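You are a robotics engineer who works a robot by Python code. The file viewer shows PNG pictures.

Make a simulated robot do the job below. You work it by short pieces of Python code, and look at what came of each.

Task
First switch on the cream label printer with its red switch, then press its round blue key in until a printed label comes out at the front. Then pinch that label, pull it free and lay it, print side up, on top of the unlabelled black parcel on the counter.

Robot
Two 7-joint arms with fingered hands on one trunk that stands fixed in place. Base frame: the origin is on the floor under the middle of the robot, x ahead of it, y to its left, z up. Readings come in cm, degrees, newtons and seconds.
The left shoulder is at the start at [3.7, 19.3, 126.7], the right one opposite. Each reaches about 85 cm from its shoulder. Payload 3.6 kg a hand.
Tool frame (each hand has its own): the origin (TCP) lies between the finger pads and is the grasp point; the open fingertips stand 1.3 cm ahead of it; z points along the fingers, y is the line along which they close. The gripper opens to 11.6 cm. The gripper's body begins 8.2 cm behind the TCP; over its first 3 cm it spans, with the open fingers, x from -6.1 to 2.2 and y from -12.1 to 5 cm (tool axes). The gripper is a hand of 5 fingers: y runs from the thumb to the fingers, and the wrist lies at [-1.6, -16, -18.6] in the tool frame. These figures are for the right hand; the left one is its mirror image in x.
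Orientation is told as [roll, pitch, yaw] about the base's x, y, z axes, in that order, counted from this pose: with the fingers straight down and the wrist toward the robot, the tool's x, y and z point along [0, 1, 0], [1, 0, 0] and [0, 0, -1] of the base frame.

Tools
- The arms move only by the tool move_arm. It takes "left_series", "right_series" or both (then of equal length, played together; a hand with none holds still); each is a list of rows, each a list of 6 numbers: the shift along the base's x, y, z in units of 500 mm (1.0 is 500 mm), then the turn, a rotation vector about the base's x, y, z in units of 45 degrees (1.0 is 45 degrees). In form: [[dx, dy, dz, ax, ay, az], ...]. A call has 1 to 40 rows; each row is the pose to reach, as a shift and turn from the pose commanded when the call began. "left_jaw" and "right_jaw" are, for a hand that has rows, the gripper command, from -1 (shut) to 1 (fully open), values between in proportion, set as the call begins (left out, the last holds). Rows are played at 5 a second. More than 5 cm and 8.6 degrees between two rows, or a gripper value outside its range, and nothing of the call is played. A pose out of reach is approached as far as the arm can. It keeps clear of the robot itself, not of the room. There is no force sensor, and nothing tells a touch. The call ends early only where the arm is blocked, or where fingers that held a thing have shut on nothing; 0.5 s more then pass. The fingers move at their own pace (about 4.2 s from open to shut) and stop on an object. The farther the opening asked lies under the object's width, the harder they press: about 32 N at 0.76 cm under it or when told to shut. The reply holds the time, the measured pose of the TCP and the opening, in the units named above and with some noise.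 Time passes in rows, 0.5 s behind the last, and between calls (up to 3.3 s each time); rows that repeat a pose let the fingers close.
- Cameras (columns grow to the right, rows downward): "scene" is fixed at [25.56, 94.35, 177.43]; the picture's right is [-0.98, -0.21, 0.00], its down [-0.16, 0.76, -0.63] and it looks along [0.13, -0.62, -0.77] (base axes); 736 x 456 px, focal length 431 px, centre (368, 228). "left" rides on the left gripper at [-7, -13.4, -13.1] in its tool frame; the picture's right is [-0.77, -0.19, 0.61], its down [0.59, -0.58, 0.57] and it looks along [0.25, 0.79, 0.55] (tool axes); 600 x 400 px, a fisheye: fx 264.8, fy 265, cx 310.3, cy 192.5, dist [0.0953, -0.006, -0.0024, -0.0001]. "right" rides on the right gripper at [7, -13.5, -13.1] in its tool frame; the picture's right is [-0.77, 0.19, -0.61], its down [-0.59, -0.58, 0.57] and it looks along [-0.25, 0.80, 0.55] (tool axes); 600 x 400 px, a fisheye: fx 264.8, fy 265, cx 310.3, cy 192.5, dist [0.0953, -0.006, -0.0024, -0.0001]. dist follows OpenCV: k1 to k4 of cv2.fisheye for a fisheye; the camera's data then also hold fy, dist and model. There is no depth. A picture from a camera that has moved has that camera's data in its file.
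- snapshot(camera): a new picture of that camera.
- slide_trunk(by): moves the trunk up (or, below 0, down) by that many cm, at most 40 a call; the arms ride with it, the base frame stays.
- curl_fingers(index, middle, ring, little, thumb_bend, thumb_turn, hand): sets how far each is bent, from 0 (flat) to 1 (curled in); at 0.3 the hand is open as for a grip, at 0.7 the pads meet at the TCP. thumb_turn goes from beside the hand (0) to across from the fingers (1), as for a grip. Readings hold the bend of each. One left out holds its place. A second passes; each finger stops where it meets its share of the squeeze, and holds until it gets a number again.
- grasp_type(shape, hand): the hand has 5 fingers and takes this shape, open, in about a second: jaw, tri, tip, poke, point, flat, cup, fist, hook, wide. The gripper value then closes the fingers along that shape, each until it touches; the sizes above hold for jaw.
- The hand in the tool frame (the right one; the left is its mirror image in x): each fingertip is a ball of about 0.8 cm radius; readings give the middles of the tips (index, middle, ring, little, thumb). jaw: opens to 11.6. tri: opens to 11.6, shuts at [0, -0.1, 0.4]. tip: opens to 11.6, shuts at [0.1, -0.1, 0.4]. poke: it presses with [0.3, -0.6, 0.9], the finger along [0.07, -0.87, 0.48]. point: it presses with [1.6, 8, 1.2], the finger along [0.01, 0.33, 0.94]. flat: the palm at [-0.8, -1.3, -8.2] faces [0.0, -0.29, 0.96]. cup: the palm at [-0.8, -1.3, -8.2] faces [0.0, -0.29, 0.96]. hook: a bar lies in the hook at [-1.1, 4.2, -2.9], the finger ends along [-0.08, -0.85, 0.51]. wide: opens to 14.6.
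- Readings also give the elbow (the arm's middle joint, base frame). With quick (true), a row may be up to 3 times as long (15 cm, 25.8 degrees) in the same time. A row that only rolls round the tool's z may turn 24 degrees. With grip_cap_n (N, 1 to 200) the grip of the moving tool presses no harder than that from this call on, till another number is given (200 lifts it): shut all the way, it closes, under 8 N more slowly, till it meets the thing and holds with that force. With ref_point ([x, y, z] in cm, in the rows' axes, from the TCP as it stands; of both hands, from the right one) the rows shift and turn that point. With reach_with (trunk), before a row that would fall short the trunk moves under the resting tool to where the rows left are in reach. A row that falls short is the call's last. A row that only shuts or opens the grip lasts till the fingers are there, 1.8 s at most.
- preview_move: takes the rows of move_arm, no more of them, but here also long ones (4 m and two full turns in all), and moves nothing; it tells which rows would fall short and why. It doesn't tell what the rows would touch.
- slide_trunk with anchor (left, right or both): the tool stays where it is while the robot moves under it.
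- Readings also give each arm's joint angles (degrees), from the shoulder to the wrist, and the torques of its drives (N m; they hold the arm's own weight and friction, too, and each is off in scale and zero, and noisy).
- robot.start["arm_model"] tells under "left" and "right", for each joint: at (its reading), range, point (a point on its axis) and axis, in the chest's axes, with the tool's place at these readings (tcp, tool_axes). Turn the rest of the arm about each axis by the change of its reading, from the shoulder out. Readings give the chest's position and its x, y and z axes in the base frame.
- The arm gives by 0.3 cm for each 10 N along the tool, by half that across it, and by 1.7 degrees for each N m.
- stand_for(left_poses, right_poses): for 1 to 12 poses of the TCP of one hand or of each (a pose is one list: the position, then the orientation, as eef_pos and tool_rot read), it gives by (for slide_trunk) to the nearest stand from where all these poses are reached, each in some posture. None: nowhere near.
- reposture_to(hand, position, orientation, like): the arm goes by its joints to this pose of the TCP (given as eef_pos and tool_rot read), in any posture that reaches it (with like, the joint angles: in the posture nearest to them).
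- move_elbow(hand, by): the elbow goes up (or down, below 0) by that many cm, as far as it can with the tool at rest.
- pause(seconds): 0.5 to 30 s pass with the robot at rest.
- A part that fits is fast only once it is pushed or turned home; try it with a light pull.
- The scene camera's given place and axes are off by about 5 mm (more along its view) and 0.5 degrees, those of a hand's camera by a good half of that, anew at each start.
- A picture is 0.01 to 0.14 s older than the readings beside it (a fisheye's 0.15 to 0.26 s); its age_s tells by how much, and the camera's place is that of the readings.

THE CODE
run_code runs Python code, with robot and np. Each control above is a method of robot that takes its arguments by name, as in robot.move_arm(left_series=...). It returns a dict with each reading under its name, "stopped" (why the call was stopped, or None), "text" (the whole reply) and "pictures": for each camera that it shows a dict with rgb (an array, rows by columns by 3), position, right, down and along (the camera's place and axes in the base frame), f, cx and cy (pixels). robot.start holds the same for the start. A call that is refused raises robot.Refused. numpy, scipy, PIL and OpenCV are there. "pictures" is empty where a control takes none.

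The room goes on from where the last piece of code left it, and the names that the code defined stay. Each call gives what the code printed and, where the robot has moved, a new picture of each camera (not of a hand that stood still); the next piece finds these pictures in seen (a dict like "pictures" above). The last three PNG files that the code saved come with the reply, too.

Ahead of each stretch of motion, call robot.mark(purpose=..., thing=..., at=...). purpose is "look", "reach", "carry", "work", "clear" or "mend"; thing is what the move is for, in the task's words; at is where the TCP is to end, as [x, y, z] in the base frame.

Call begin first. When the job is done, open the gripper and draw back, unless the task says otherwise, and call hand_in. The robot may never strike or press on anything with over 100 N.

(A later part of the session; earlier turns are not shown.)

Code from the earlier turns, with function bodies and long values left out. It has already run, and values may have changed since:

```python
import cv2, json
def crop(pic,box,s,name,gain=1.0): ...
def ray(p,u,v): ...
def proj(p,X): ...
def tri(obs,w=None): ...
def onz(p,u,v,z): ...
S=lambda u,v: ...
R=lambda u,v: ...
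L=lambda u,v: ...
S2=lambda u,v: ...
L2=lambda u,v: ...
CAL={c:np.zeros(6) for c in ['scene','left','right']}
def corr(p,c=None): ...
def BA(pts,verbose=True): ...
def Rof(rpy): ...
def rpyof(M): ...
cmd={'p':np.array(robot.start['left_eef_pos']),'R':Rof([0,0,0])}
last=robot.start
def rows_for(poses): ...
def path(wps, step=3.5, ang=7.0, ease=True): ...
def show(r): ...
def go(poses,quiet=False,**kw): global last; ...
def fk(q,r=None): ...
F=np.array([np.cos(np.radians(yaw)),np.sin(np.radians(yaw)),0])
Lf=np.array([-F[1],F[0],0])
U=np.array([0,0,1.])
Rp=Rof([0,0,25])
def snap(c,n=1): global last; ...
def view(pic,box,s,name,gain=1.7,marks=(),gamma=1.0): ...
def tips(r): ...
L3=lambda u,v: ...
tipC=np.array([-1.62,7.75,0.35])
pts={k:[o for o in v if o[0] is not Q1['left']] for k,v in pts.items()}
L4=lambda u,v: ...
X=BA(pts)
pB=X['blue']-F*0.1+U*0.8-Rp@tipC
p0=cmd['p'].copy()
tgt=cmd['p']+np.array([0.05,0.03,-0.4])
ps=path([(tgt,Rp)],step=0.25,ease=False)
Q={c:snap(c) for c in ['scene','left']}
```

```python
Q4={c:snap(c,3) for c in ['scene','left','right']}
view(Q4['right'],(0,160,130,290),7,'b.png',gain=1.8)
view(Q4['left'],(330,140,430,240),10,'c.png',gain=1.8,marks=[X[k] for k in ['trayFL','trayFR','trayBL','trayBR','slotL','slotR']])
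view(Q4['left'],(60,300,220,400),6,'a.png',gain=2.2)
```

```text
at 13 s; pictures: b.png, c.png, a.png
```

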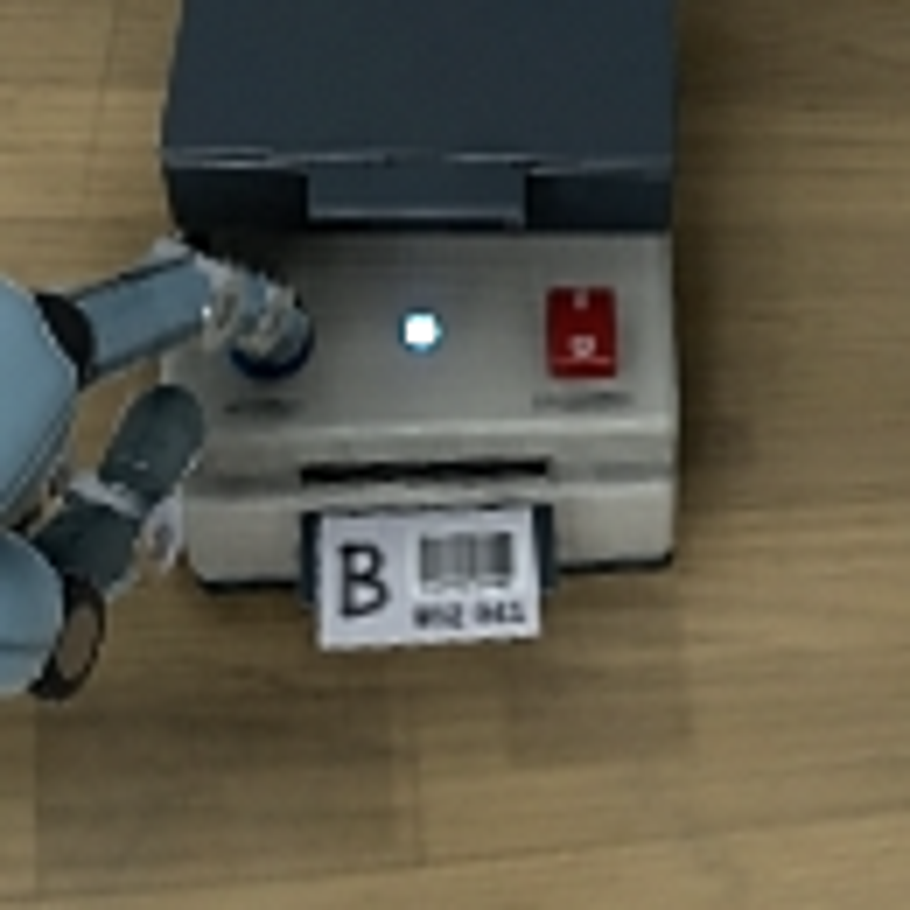

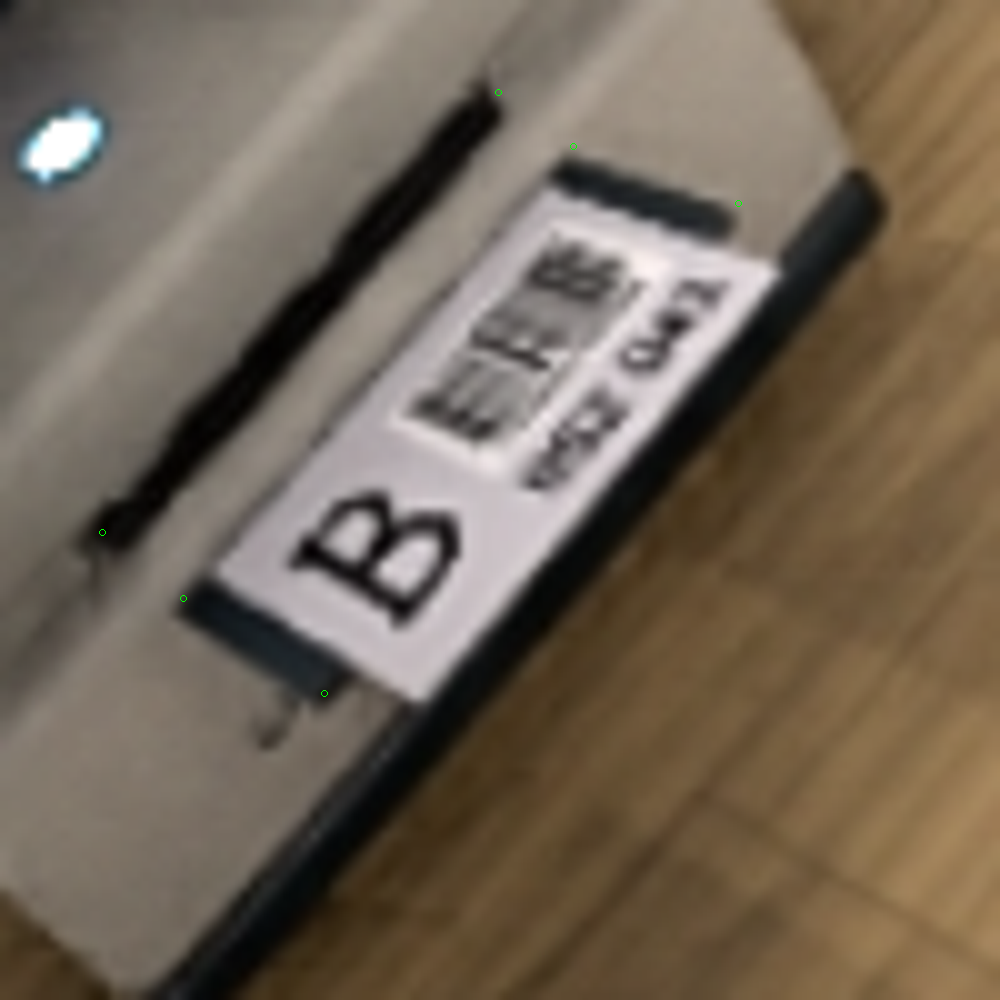

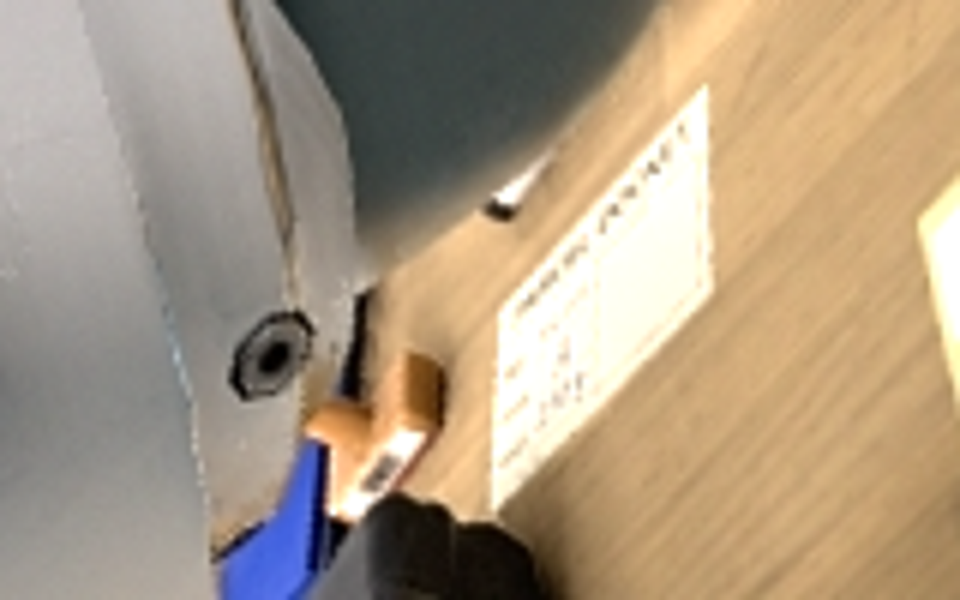

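```python
L5=lambda u,v:(Q4['left'],330+u/10,140+v/10)
R5=lambda u,v:(Q4['right'],u/7,160+v/7)
for k,uv in {'led':(62,145),'trayBL':(174,607),'trayBR':(566,151),'trayFL':(322,700),'trayFR':(742,213)}.items(): pts[k].append(L5(*uv))
pts['labFL']=[L5(422,705),R5(321,651)]
pts['labFR']=[L5(782,268),R5(541,636)]
pts['labBL']=[L5(213,575),R5(319,515)]
pts['labBR']=[L5(543,186),R5(534,506)]
X=BA(pts,False); print(CAL)
d=(X['deckFL']-X['deckFR'])+(X['trayFL']-X['trayFR'])+(X['lidBL']-X['lidBR']); print(np.degrees(np.arctan2(d[1],d[0]))-90)
def flu(x): return np.array([x@F,x@Lf,x[2]])
for k in X: print(k,X[k],flu(X[k]))
for c,b in [('scene',(268,220,290,242)),('left',(355,160,405,205))]:
    a1=Q[c]['rgb'].mean(2)[b[1]:b[3],b[0]:b[2]];a2=Q4[c]['rgb'].mean(2)[b[1]:b[3],b[0]:b[2]]
    print(c,cv2.phaseCorrelate(a1,a2),Q[c]['age_s'],Q4[c]['age_s'])
view(Q4['scene'],(240,195,320,265),12,'a.png',marks=[X[k] for k in ['labFL','labFR','labBL','trayFL']])
```

```text
{'scene': array([ 0.16,  0.12, -0.61, -0.01,  0.48,  0.17]), 'left': array([ 0.05,  0.17, -0.31,  0.2 , -0.29,  0.04]), 'right': array([ 0.03, -0.1 ,  0.21,  0.1 ,  0.07, -0.08])}
45.29993022208808
blue [61.5  38.24 96.6 ] [ 70.38 -17.06  96.6 ]
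led [64.13 35.94 96.42] [ 70.58 -20.55  96.42]
O [66.13 32.58 96.83] [ 69.59 -24.33  96.83]
I [67.06 33.52 97.11] [ 70.91 -24.34  97.11]
trayFL [58.15 34.1  93.95] [ 65.08 -17.57  93.95]
trayFR [62.34 29.9  93.92] [ 65.02 -23.51  93.92]
trayBL [59.68 35.66 94.09] [ 67.26 -17.57  94.09]
trayBR [63.86 31.49 94.1 ] [ 67.23 -23.48  94.1 ]
slotL [60.09 36.07 94.88] [ 67.84 -17.58  94.88]
slotR [64.44 32.02 94.61] [ 68.   -23.52  94.61]
lidFL [61.9  41.91 99.35] [ 73.28 -14.78  99.35]
lidFR [70.17 33.66 99.38] [ 73.19 -26.45  99.38]
lidBL [70.91 51.05 99.4 ] [ 86.12 -14.8   99.4 ]
lidBR [79.34 42.7  99.4 ] [ 86.07 -26.66  99.4 ]
deckFL [58.33 38.25 96.1 ] [ 68.17 -14.8   96.1 ]
deckFR [66.61 30.11 96.08] [ 68.16 -26.4   96.08]
baseFL [57.71 37.75 90.2 ] [ 67.38 -14.7   90.2 ]
baseBL [70.71 51.26 90.72] [ 86.12 -14.51  90.72]
tabFL [63.34 38.57 99.14] [ 71.91 -18.14  99.14]
tabFR [66.69 35.09 99.44] [ 71.77 -22.98  99.44]
corner [65.18 13.98 89.53] [ 55.65 -36.69  89.53]
sh1 [55.13 50.13 89.49] [74.4  -4.18 89.49]
sh2 [46.   40.95 89.54] [61.45 -4.11 89.54]
sh3 [38.15 48.74 89.51] [61.5   6.95 89.51]
sh4 [47.33 58.   89.6 ] [74.54  6.89 89.6 ]
dk1 [44.48 66.92 89.53] [78.9  15.18 89.53]
dk2 [50.13 72.02 89.53] [86.51 14.73 89.53]
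corner2 [103.28  51.85  89.46] [109.37 -37.32  89.46]
labFL [57.63 33.   94.08] [ 63.93 -17.97  94.08]
labFR [61.19 29.46 94.12] [ 63.9  -22.99  94.12]
labBL [59.99 35.35 94.01] [ 67.27 -18.01  94.01]
labBR [63.55 31.8  94.06] [ 67.23 -23.04  94.06]
scene ((0.04154853237328382, 0.013125016403861878), 0.9899541740084309) 0.067 0.067
left ((-0.013728715123431101, 0.49061022412533006), 0.995240337783761) 0.2 0.2
at 13 s; pictures: a.png
```

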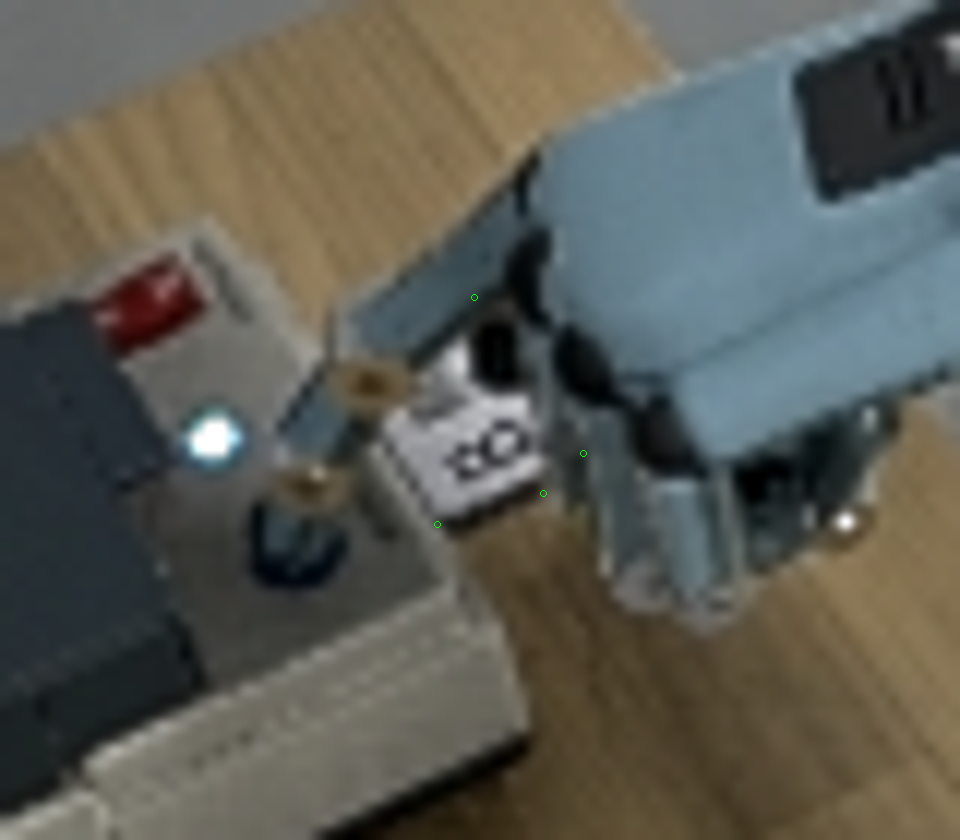

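```python
def W(f,l,z): return F*f+Lf*l+U*z
def Rth(th,y=45.4): return Rof([0,-(90-th),y])
p0=cmd['p'].copy()
Rm=Rth(80,32); pm=W(58.5,-15.5,101.0)
print(flu(p0), flu(pm+Rm@tipC))
ps=path([(p0+U*2.2,Rp),(pm,Rm),(W(60,-20.5,97),Rth(32)),(W(64.4,-20.5,94.3),Rth(22))])
print(robot.preview_move(left_series=rows_for(ps))['text'])
robot.mark(purpose='clear',thing='round blue key',at=[float(a) for a in pm])
r=go(path([(p0+U*2.2,Rp),(pm,Rm)],step=2.5))
Q5={c:snap(c,2) for c in ['scene','left','right']}
mk=[X[k] for k in ['labFL','labFR','labBL','labBR','trayFL','trayFR']]
view(Q5['right'],(0,160,130,290),7,'b.png',gain=1.8,marks=mk)
view(Q5['left'],(290,160,430,300),7,'c.png',gain=1.8,marks=mk)
```

```text
[ 63.63 -12.88  96.59] [ 65.6  -18.87 102.  ]
every row is in reach
left fingertips at the last pose, as now bent (base frame): [[63.1, 32.8, 101.4], [54.8, 28.0, 93.8], [53.3, 28.6, 93.6], [51.9, 29.1, 93.8], [59.4, 28.7, 98.4]]
stopped None
clock 14.4
left_eef_pos [52.05, 30.89, 100.91]
left_tool_rot [0.0, -9.8, 32.0]
left_gripper_width 0.0
left_bend [0.23, 1.0, 1.0, 1.0, 1.0, 0.88]
left_fingertips [[-1.59, 7.66, 0.38], [0.99, -2.69, -5.36], [2.49, -3.21, -5.9], [3.7, -3.16, -6.62], [-1.82, 2.95, -3.67]]
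left_joint angles [26.4, 59.0, -31.6, 125.8, 6.4, -93.5, 79.3]
left_joint torques [9.69, 8.62, 8.45, 3.72, -1.33, 0.49, 0.17]
left_elbow [16.89, 44.03, 112.12]
chest position [1.49, 0.0, 126.77]
err [-0.01  0.03 -0.09]
at 14 s; pictures: scene, left, b.png, c.png
```

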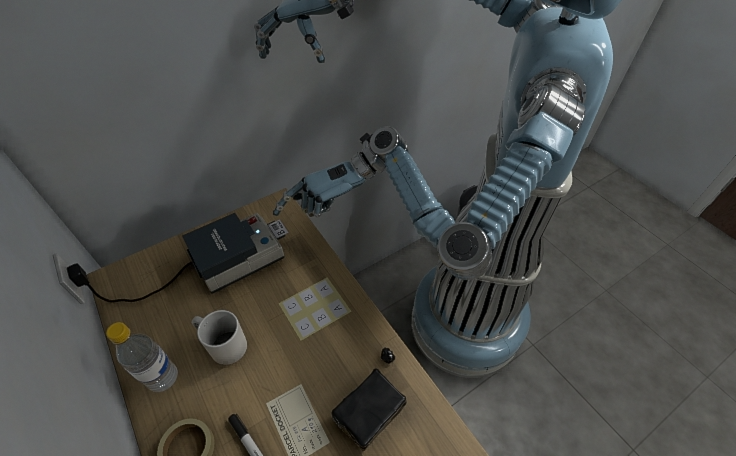

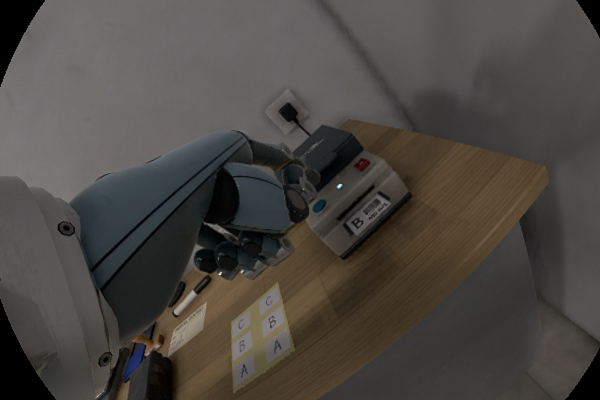

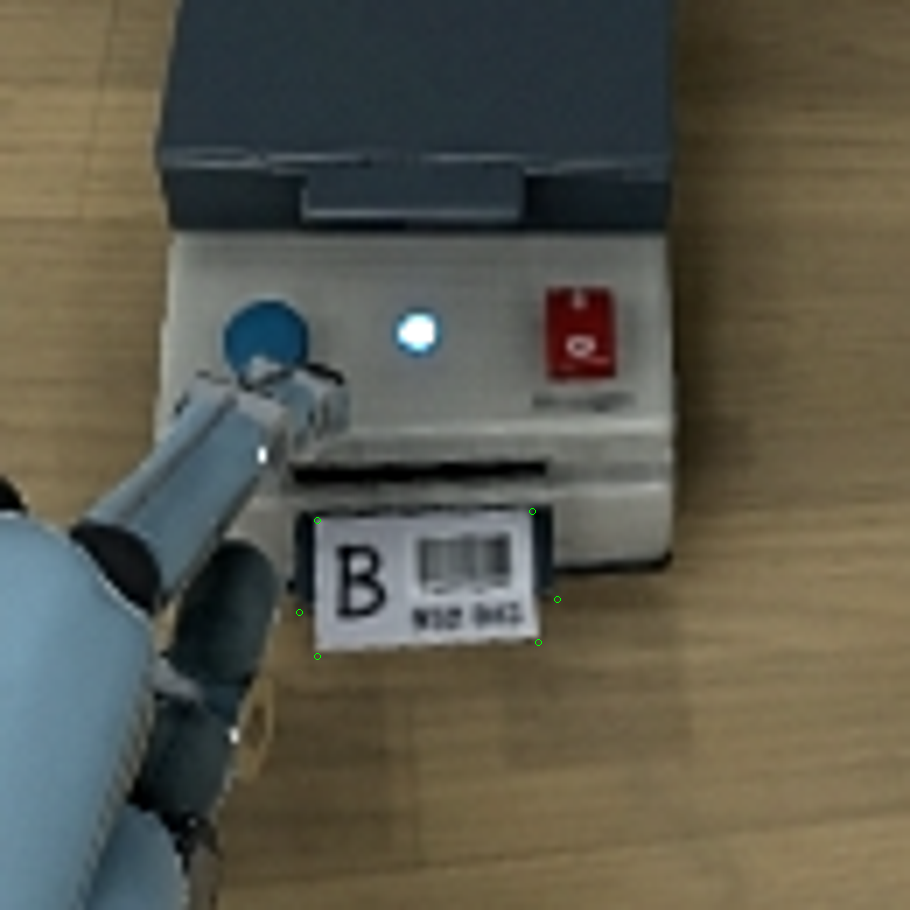

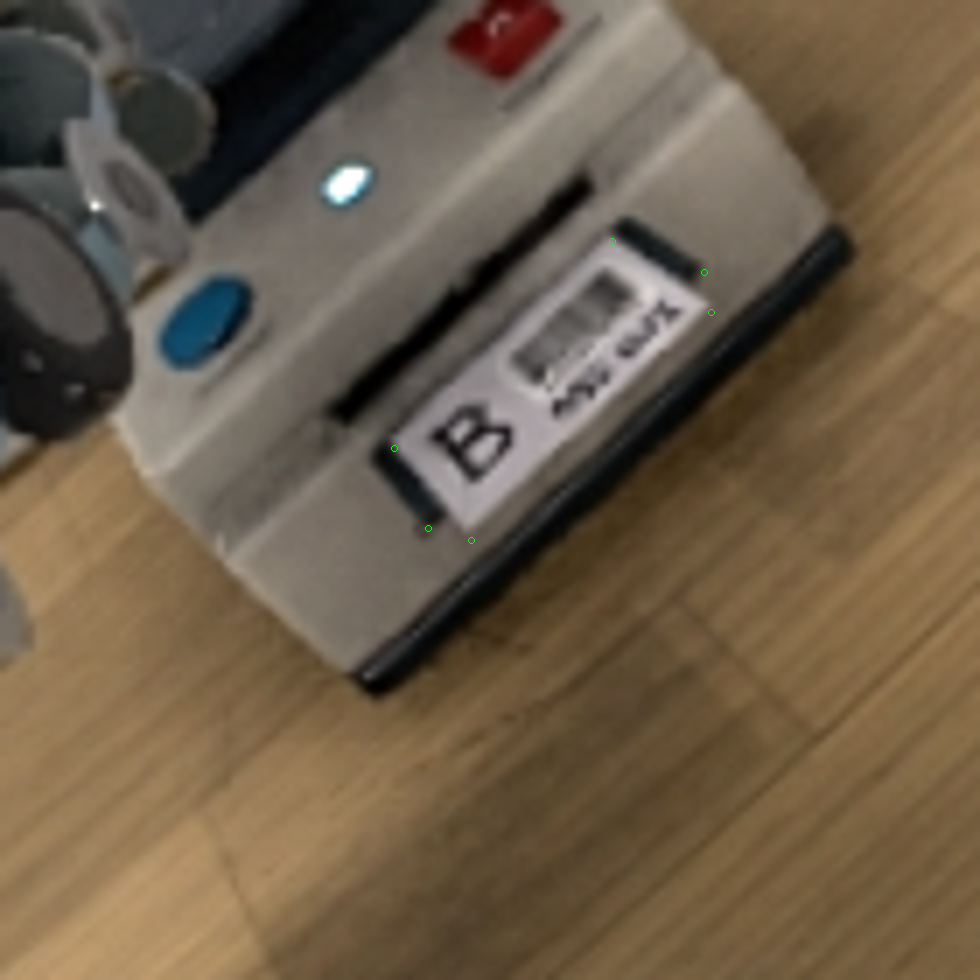

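```python
pg=W(60.5,-20.5,96.0)
robot.mark(purpose='reach',thing='printed label',at=[float(a) for a in pg])
r=robot.grasp_type(shape='tri',hand='left'); show(r)
jaw=lambda w: 2*w/11.6-1
r=go(path([(pg,Rth(36))],step=2.5,ang=3.2),left_jaw=jaw(2.0))
Q6={c:snap(c,2) for c in ['scene','left','right']}
T6=tips(last); print([flu(t) for t in T6])
mk=[X[k] for k in ['labFL','labFR','labBL','labBR','trayFL','trayFR']]+list(T6)
view(Q6['scene'],(250,170,390,280),7,'a.png',gain=1.8,marks=mk)
view(Q6['right'],(0,190,150,340),6,'b.png',gain=1.8,marks=mk)
view(Q6['left'],(180,120,400,320),5,'c.png',gain=1.8,marks=mk)
```

```text
stopped None
clock 15.3
left_eef_pos [52.06, 30.92, 100.91]
left_tool_rot [0.0, -9.8, 31.9]
left_gripper_width 10.54
left_bend [0.29, 0.34, 0.97, 0.97, 0.36, 0.97]
left_fingertips [[-1.0, 6.69, 0.49], [1.06, 6.03, 0.62], [2.5, -2.9, -5.43], [3.68, -2.99, -6.1], [-0.09, -5.82, 0.57]]
left_joint angles [26.4, 59.0, -31.6, 125.8, 6.6, -93.4, 79.2]
left_joint torques [10.12, 8.11, 8.3, 3.97, -1.5, 0.39, 0.15]
left_elbow [16.34, 44.19, 112.5]
chest position [1.49, 0.0, 126.77]
stopped None
clock 19.1
left_eef_pos [57.06, 28.78, 95.83]
left_tool_rot [-0.3, -53.8, 45.7]
left_gripper_width 1.67
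left_bend [0.63, 0.63, 0.95, 0.96, 0.65, 1.0]
left_fingertips [[-0.96, 1.78, 0.45], [1.0, 1.83, 0.48], [2.42, -2.68, -5.08], [3.68, -2.9, -6.0], [0.01, -1.82, 0.31]]
left_joint angles [31.1, 33.6, -58.9, 85.7, -56.6, -100.4, 104.0]
left_joint torques [10.88, 5.05, 6.56, 4.93, -1.46, -0.19, 0.17]
left_elbow [20.62, 32.88, 103.59]
chest position [1.49, -0.01, 126.77]
err [ 0.03 -0.   -0.17]
[array([ 61.93, -21.48,  97.  ]), array([ 61.99, -19.52,  97.02]), array([ 54.84, -18.1 ,  96.66]), array([ 53.97, -16.84,  97.02]), array([ 59.7 , -20.52,  94.18])]
at 19 s; pictures: scene, left, a.png, b.png, c.png
```

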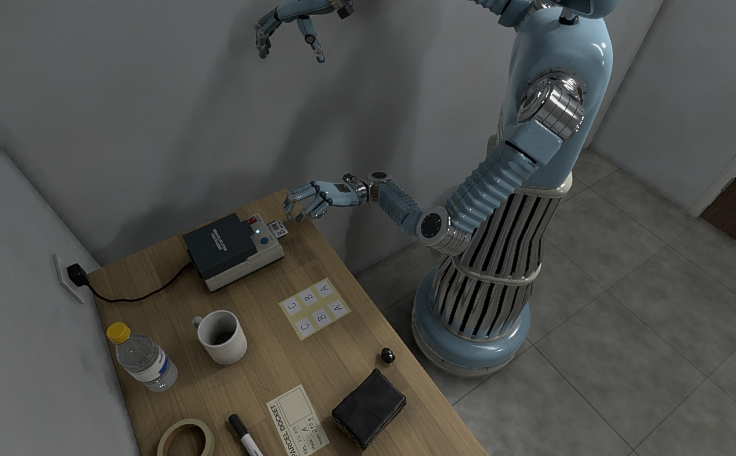

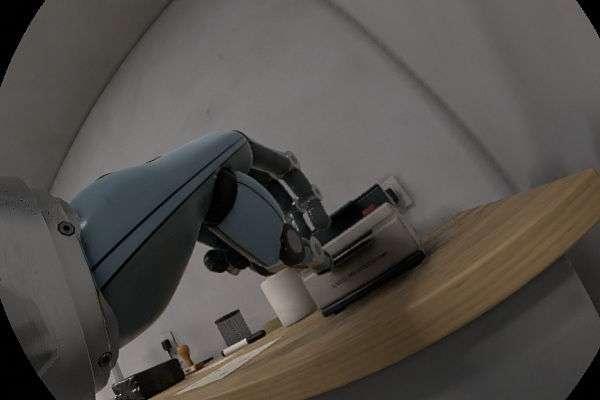

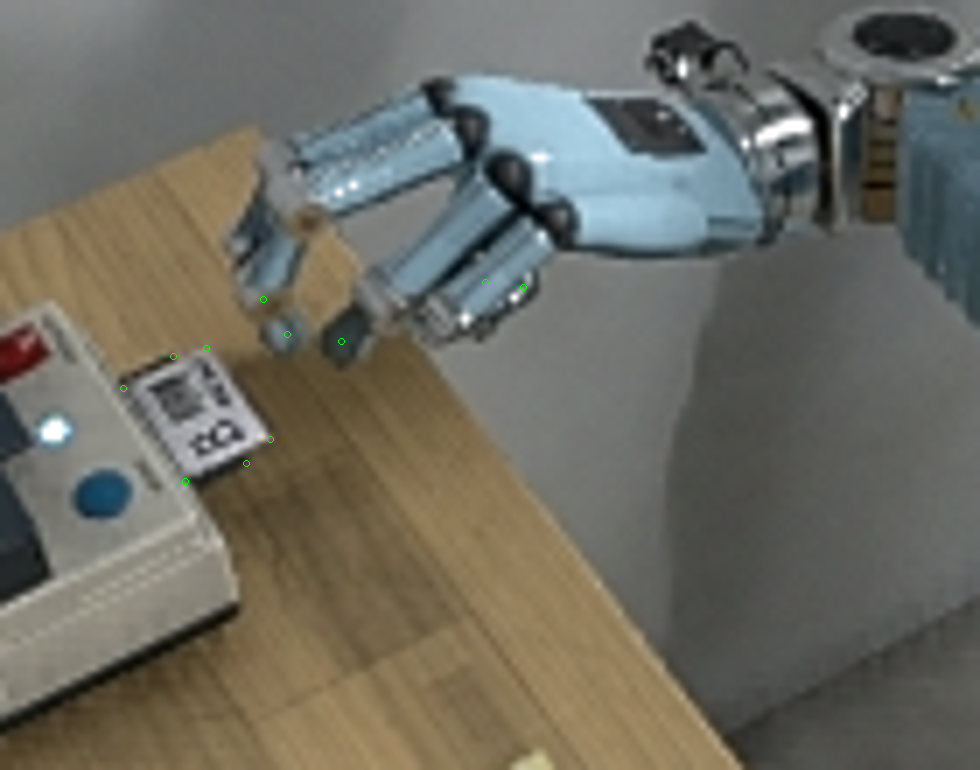

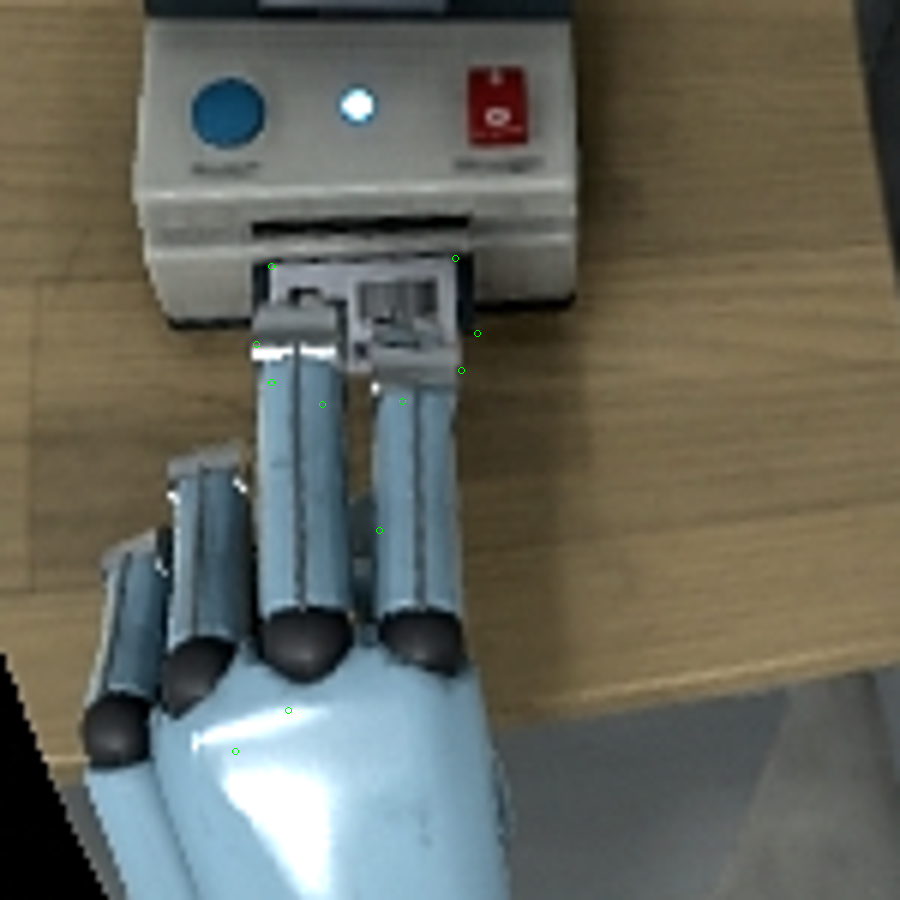

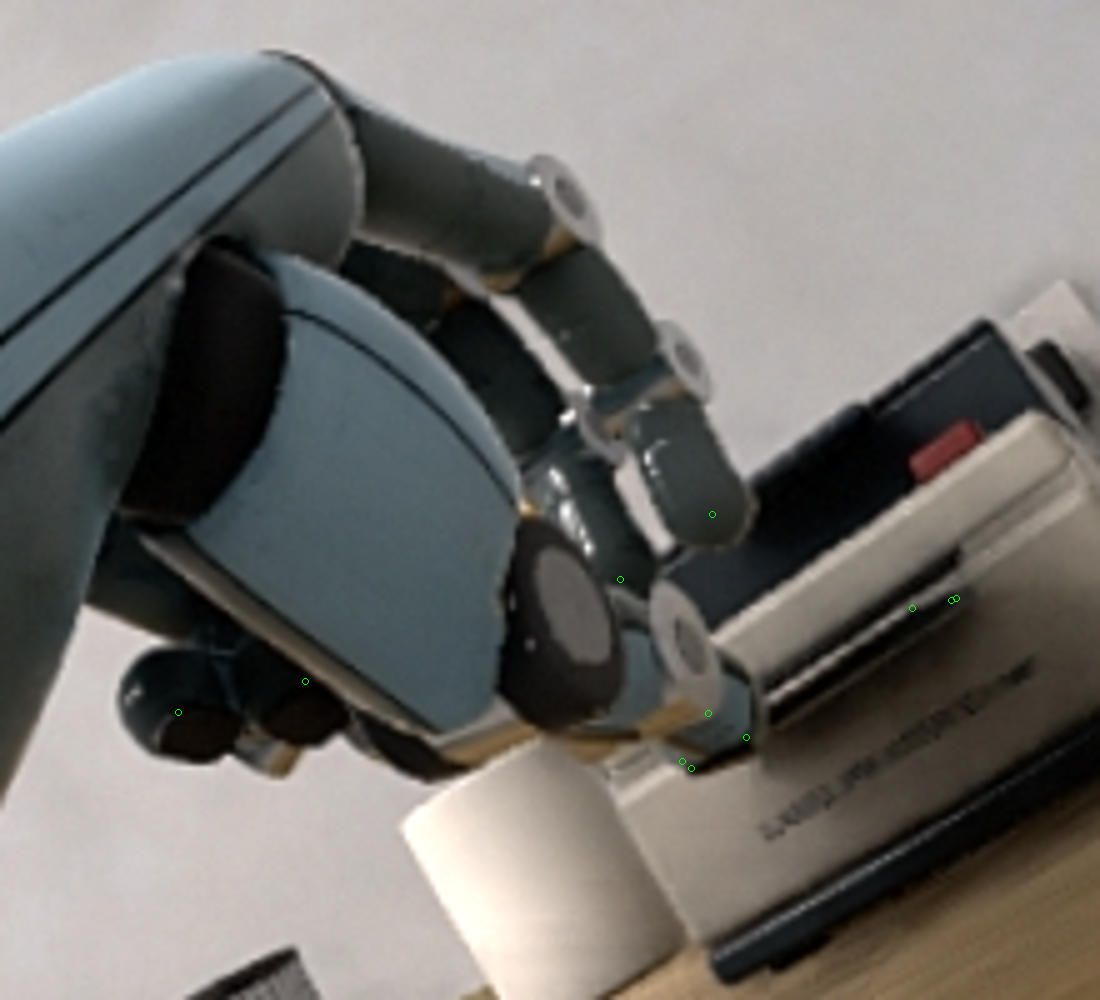

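```python
Q6={c:snap(c,4) for c in ['scene','left','right']}
Rn=Rof(last['left_tool_rot']); pn=np.array(last['left_eef_pos'])
def ontool(p,u,v,x):
    o,d=ray(corr(p),u,v); o=Rn.T@(o-pn); d=Rn.T@d; return o+d*(x-o[0])/d[0]
for n,uv in {'cmc':(130,520),'meta':(440,760),'mcp_low':(560,740),'ip_low':(650,735),'tiplow':(705,770),'mcp_disc':(575,605),'ip_disc':(688,645)}.items():
    print(n,[ontool(Q6['left'],180+uv[0]/5,120+uv[1]/5,x) for x in (-1.5,-0.5,0.5)])
print(flu(Q6['left']['position']))
view(Q6['left'],(300,215,400,295),11,'c.png',gain=2.2)
view(Q6['left'],(95,335,215,400),9,'b.png',gain=2.5,gamma=0.7)
view(Q5['left'],(110,330,200,400),10,'a.png',gain=2.5,gamma=0.7)
```

```text
cmc [array([ -1.5 ,  -6.79, -10.09]), array([-0.5 , -5.53, -9.51]), array([ 0.5 , -4.27, -8.94])]
meta [array([-1.5 , -7.27, -7.14]), array([-0.5 , -6.1 , -6.02]), array([ 0.5 , -4.93, -4.9 ])]
mcp_low [array([-1.5 , -6.25, -5.54]), array([-0.5 , -4.89, -4.12]), array([ 0.5 , -3.53, -2.71])]
ip_low [array([-1.5 , -5.39, -3.99]), array([-0.5 , -3.87, -2.29]), array([ 0.5 , -2.36, -0.6 ])]
tiplow [array([-1.5 , -5.39, -3.05]), array([-0.5 , -3.87, -1.19]), array([ 0.5 , -2.35,  0.68])]
mcp_disc [array([-1.5 , -4.13, -4.87]), array([-0.5 , -2.38, -3.34]), array([ 0.5 , -0.63, -1.81])]
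ip_disc [array([-1.5 , -3.35, -2.66]), array([-0.5 , -1.46, -0.72]), array([0.5 , 0.43, 1.21])]
[ 42.04 -27.44  92.91]
at 19 s; pictures: c.png, b.png, a.png
```

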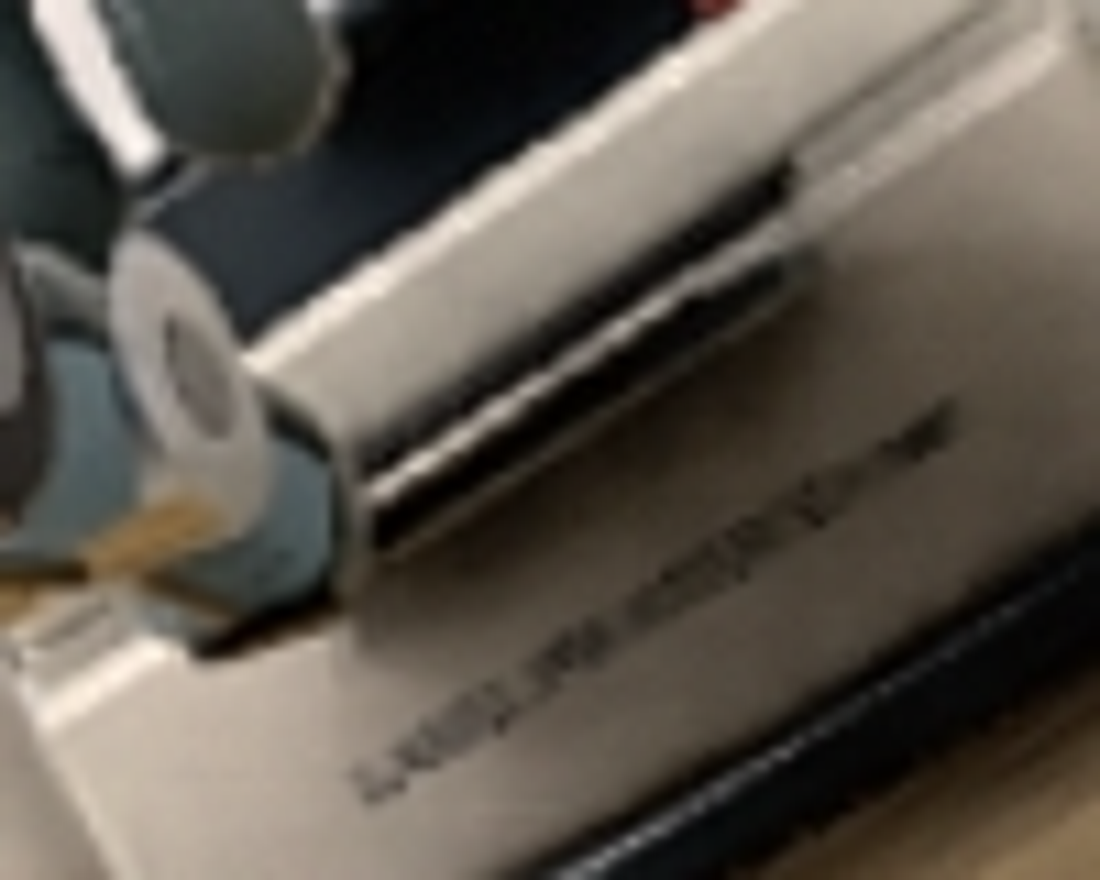

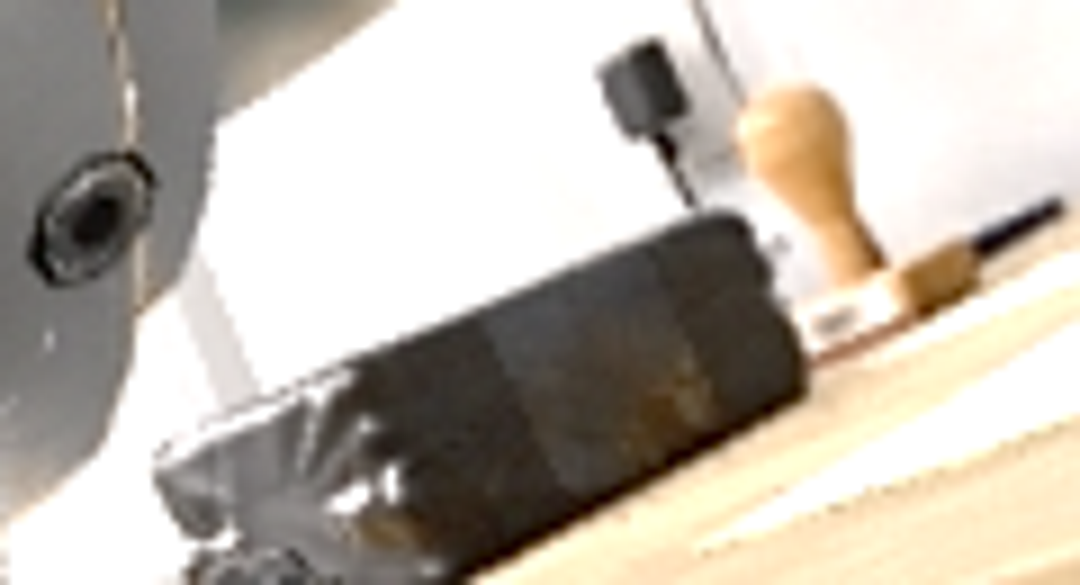

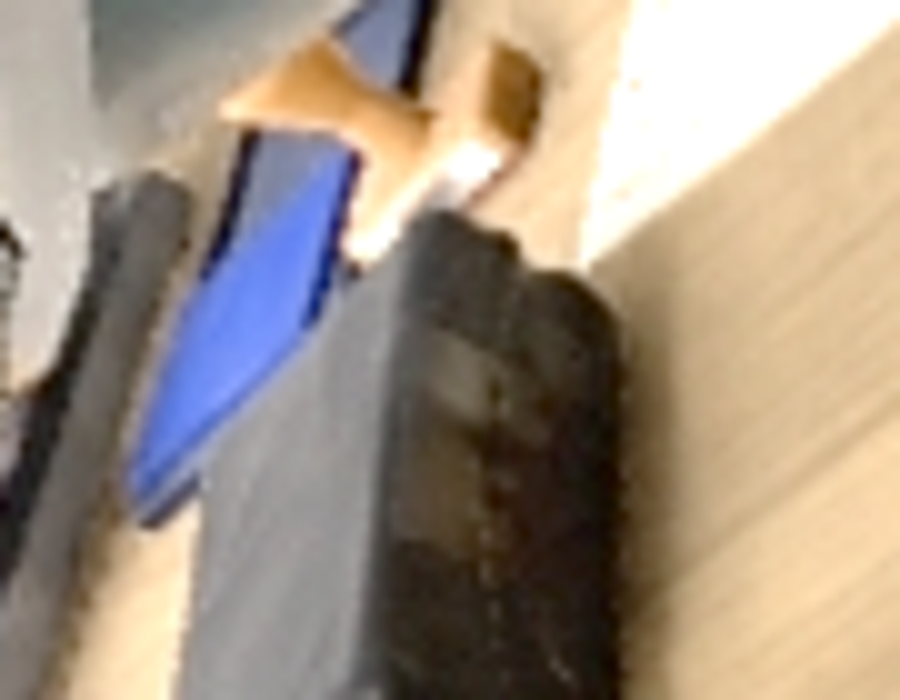

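```python
L6=lambda u,v:(Q5['left'],290+u/7,160+v/7)
R6=lambda u,v:(Q5['right'],u/7,160+v/7)
L7=lambda u,v:(Q6['left'],300+u/11,215+v/11)
S7=lambda u,v:(Q6['scene'],250+u/7,170+v/7)
pts['labFL']+=[L6(468,531),R6(317,652),S7(273,437)]
pts['labFR']+=[L6(709,302),R6(538,637),S7(208,346),L7(692,284)]
pts['labBL']+=[L6(391,438)]; pts['labBR']+=[L6(608,235)]
pts['led']+=[L6(347,185)]; pts['blue']+=[L6(205,321)]
pts['trayBL']+=[L6(370,457)]; pts['trayBR']+=[L6(626,215)]
X=BA(pts,False); print(CAL)
for k in ['labFL','labFR','labBL','labBR','trayFL','trayFR','trayBL','corner','sh2','sh3','dk1']: print(k,flu(X[k]))
C=lambda o:(corr(o[0]),o[1],o[2])
L8=lambda u,v:(Q6['left'],95+u/9,335+v/9)
print(tri([C(S2(410,762)),C(L8(735,212)),C((Q5['left'],110+43,330+21.5))]))
print(tri([C(S2(630,547)),C(L8(335,372))]))
print(tri([C(S2(778,690)),C(L8(160,450))]))
pk=W(64.45,-20.5,94.4)
print(robot.preview_move(left_series=rows_for(path([(W(62,-20.5,94.6),Rth(26)),(pk,Rth(25))])))['text'])
```

```text
{'scene': array([ 0.25,  0.13, -0.69,  0.02,  0.45,  0.08]), 'left': array([-0.04,  0.15, -0.38,  0.12, -0.27, -0.04]), 'right': array([ 0.06, -0.13,  0.14,  0.15,  0.03, -0.14])}
labFL [ 63.89 -17.93  94.24]
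labFR [ 63.94 -22.98  94.2 ]
labBL [ 67.18 -17.97  94.19]
labBR [ 67.16 -22.97  94.23]
trayFL [ 65.05 -17.52  94.01]
trayFR [ 65.01 -23.46  93.99]
trayBL [ 67.2  -17.52  94.22]
corner [ 55.64 -36.69  89.56]
sh2 [61.41 -4.06 89.57]
sh3 [61.45  7.01 89.54]
dk1 [78.84 15.26 89.57]
(array([36.07, 72.29, 94.02]), [(np.float64(0.8), np.float64(0.4)), (np.float64(-0.3), np.float64(-0.8)), (np.float64(1.0), np.float64(-0.2))])
(array([29.61, 62.48, 93.96]), [(np.float64(0.8), np.float64(-0.1)), (np.float64(0.9), np.float64(-0.3))])
(array([23.31, 66.92, 94.  ]), [(np.float64(-0.6), np.float64(0.2)), (np.float64(-0.7), np.float64(0.2))])
every row is in reach
left fingertips at the last pose, as now bent (base frame): [[61.4, 31.8, 95.8], [59.9, 33.2, 95.9], [54.0, 29.3, 94.1], [52.5, 29.5, 94.3], [59.4, 31.3, 92.6]]
at 19 s; pictures: scene
```

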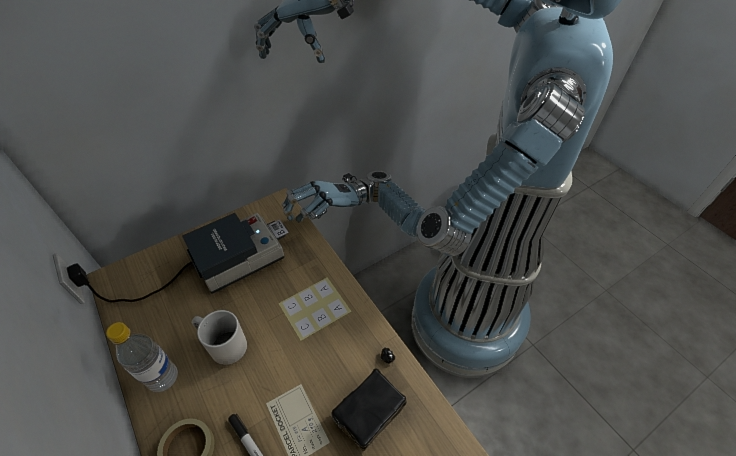

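```python
pk=W(64.42,-20.45,94.5); Rk=Rth(25)
robot.mark(purpose='reach',thing='printed label',at=[float(a) for a in pk])
r=go(path([(W(62.2,-20.45,94.7),Rth(26)),(pk,Rk)],step=0.9,ang=3.0))
Q7={c:snap(c,3) for c in ['scene','left','right']}
T7=tips(last); print([flu(t) for t in T7])
mk=[X[k] for k in ['labFL','labFR','labBL','labBR','trayFL','trayFR']]+list(T7[[0,1,4]])
view(Q7['scene'],(250,190,330,260),12,'a.png',gain=1.8,marks=mk)
view(Q7['left'],(270,190,390,300),9,'c.png',gain=2.2,marks=mk)
```

```text
stopped None
clock 21.2
left_eef_pos [59.76, 31.8, 94.55]
left_tool_rot [0.6, -64.9, 45.0]
left_gripper_width 1.67
left_bend [0.63, 0.63, 0.95, 0.96, 0.65, 1.0]
left_fingertips [[-0.96, 1.78, 0.45], [1.0, 1.83, 0.48], [2.42, -2.68, -5.08], [3.68, -2.9, -6.0], [0.01, -1.82, 0.31]]
left_joint angles [34.1, 29.0, -61.4, 63.4, -64.1, -97.3, 117.6]
left_joint torques [12.48, 4.29, 5.74, 3.68, -1.23, -0.54, 0.19]
left_elbow [22.02, 30.16, 103.32]
chest position [1.49, -0.02, 126.77]
err [0.02 0.19 0.05]
[array([ 65.73, -21.3 ,  95.97]), array([ 65.78, -19.34,  96.01]), array([ 58.83, -17.92,  94.29]), array([ 57.9 , -16.66,  94.49]), array([ 64.08, -20.32,  92.77])]
at 21 s; pictures: scene, left, a.png, c.png
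```

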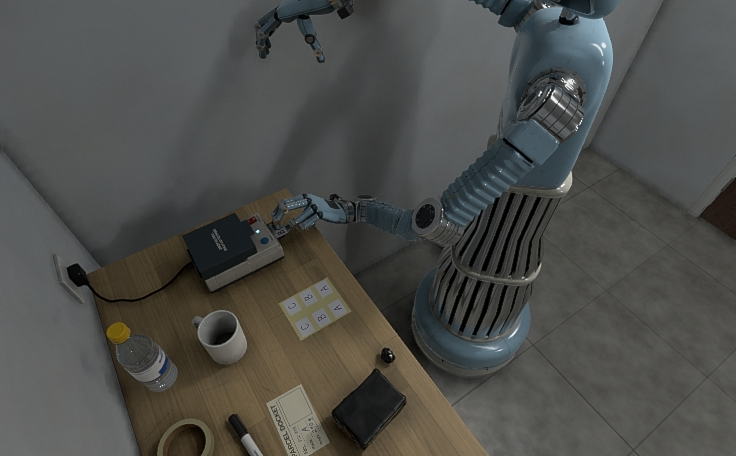

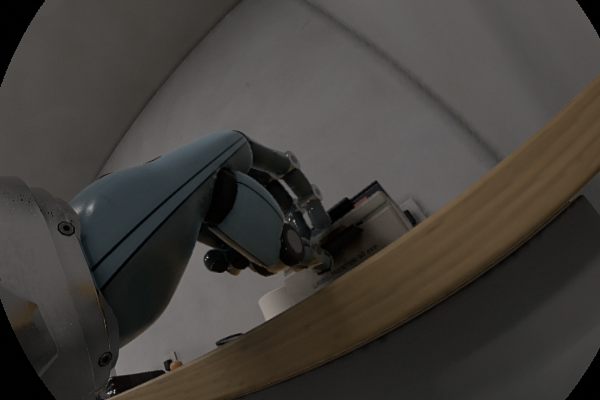

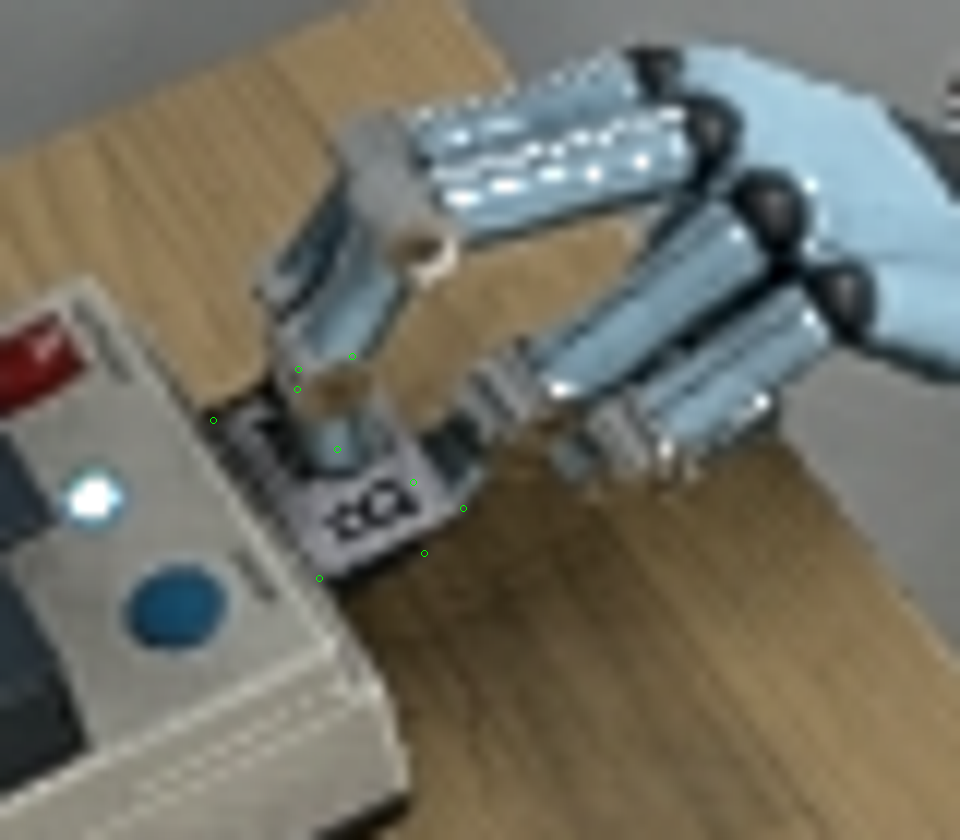

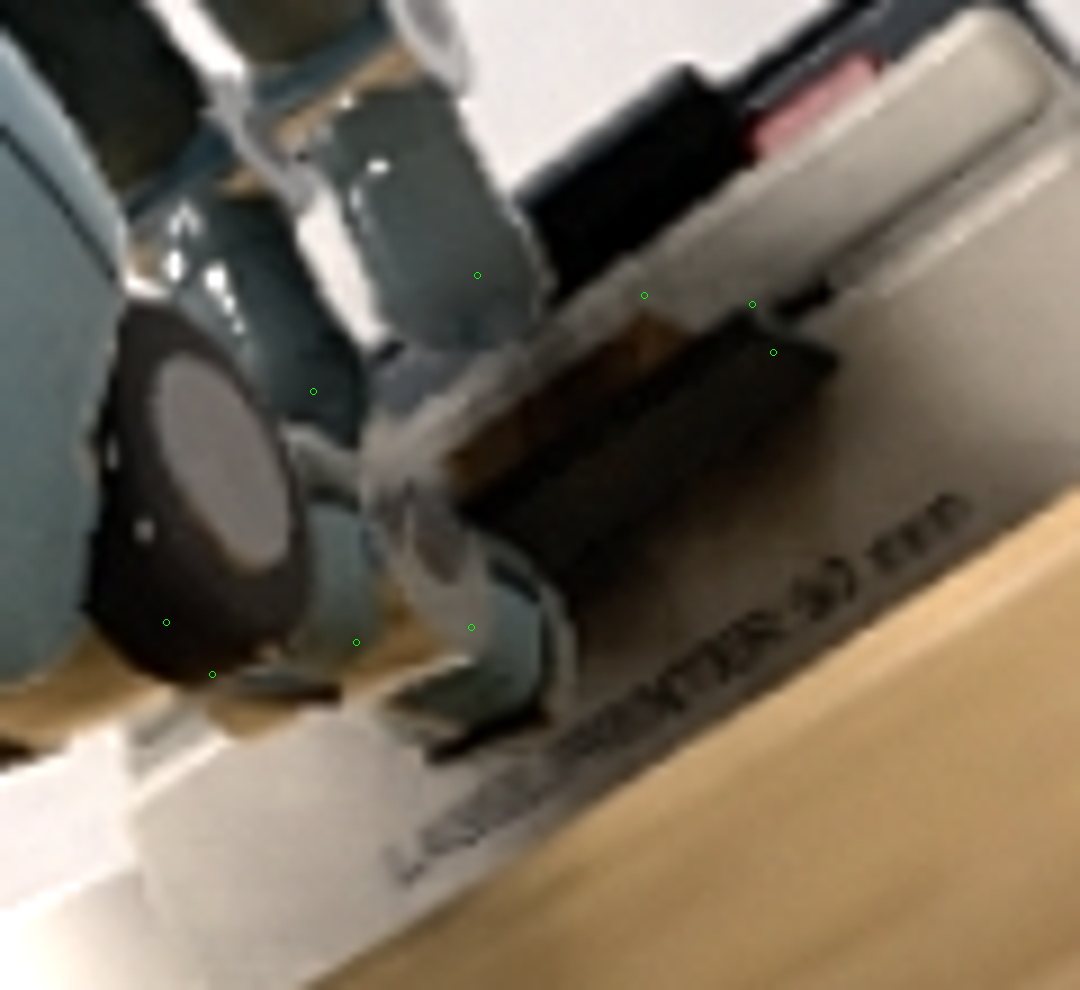

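```python
pk2=pk-U*0.18
robot.mark(purpose='reach',thing='printed label',at=[float(a) for a in pk2])
r=go([(pk2,Rk)]*4,left_jaw=-1,grip_cap_n=10)
print(r['text'])
Q8={c:snap(c,3) for c in ['scene','left']}
T8=tips(last); print([flu(t) for t in T8])
mk=[X[k] for k in ['labFL','labFR','labBL','labBR','trayFL','trayFR']]+list(T8[[0,1,4]])
view(Q8['scene'],(250,190,330,260),12,'a.png',gain=1.8,marks=mk)
view(Q8['left'],(270,190,390,300),9,'c.png',gain=2.2,marks=mk,gamma=0.8)
```

```text
stopped None
clock 22.4
left_eef_pos [59.53, 31.64, 94.35]
left_tool_rot [0.5, -65.1, 45.1]
left_gripper_width 0.08
left_bend [0.7, 0.7, 0.96, 0.97, 0.69, 1.0]
left_fingertips [[-1.01, 0.72, 0.5], [0.86, 0.76, 0.49], [2.54, -2.68, -5.31], [3.75, -2.88, -6.24], [-0.03, -1.01, 0.28]]
left_joint angles [34.0, 28.7, -61.4, 62.8, -64.3, -97.3, 118.0]
left_joint torques [11.22, 3.66, 5.15, 3.0, -0.66, -0.13, 0.12]
left_elbow [22.0, 29.77, 103.56]
chest position [1.47, -0.03, 126.78]
err [-0.21  0.03  0.03]
clock: 22.4
left_eef_pos: [59.53, 31.64, 94.35]
left_tool_rot: [0.5, -65.1, 45.1]
left_gripper_width: 0.08
left_shape: tri
left_bend: [0.7, 0.7, 0.96, 0.97, 0.69, 1.0]
left_fingertips: [[-1.01, 0.72, 0.5], [0.86, 0.76, 0.49], [2.54, -2.68, -5.31], [3.75, -2.88, -6.24], [-0.03, -1.01, 0.28]]
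left_joint angles: [34.0, 28.7, -61.4, 62.8, -64.3, -97.3, 118.0]
left_joint torques: [11.22, 3.66, 5.15, 3.0, -0.66, -0.13, 0.12]
left_elbow: [22.0, 29.77, 103.56]
right_eef_pos: [60.32, 7.91, 127.15]
right_tool_rot: [0.0, 0.1, 0.1]
right_gripper_width: 11.58
right_shape: jaw
right_bend: [0.3, 0.3, 0.3, 0.3, 0.3, 0.98]
right_fingertips: [[0.86, 6.61, 0.54], [-0.96, 6.63, 0.49], [-2.72, 6.65, 0.0], [-4.41, 6.61, -1.98], [0.01, -6.72, 0.39]]
right_joint angles: [109.0, 32.1, -68.9, 82.1, -117.5, 86.2, -107.0]
right_joint torques: [17.1, 6.46, 7.01, -1.4, -1.28, -0.42, -0.14]
right_elbow: [34.8, -20.57, 139.91]
left joints allow a turn about the tool's z of: [140.0, -50.0]
trunk travel left (down, up): [-46.0, 30.2]
chest position: [1.47, -0.03, 126.78]
chest axes: [[0.9989, 0.0, -0.046], [0.0, 1.0, -0.0001], [0.046, 0.0001, 0.9989]]
[array([ 65.05, -21.29,  94.79]), array([ 65.06, -19.42,  94.84]), array([ 58.35, -17.75,  94.16]), array([ 57.42, -16.54,  94.38]), array([ 64.12, -20.31,  93.32])]
at 22 s; pictures: scene, left, a.png, c.png
```

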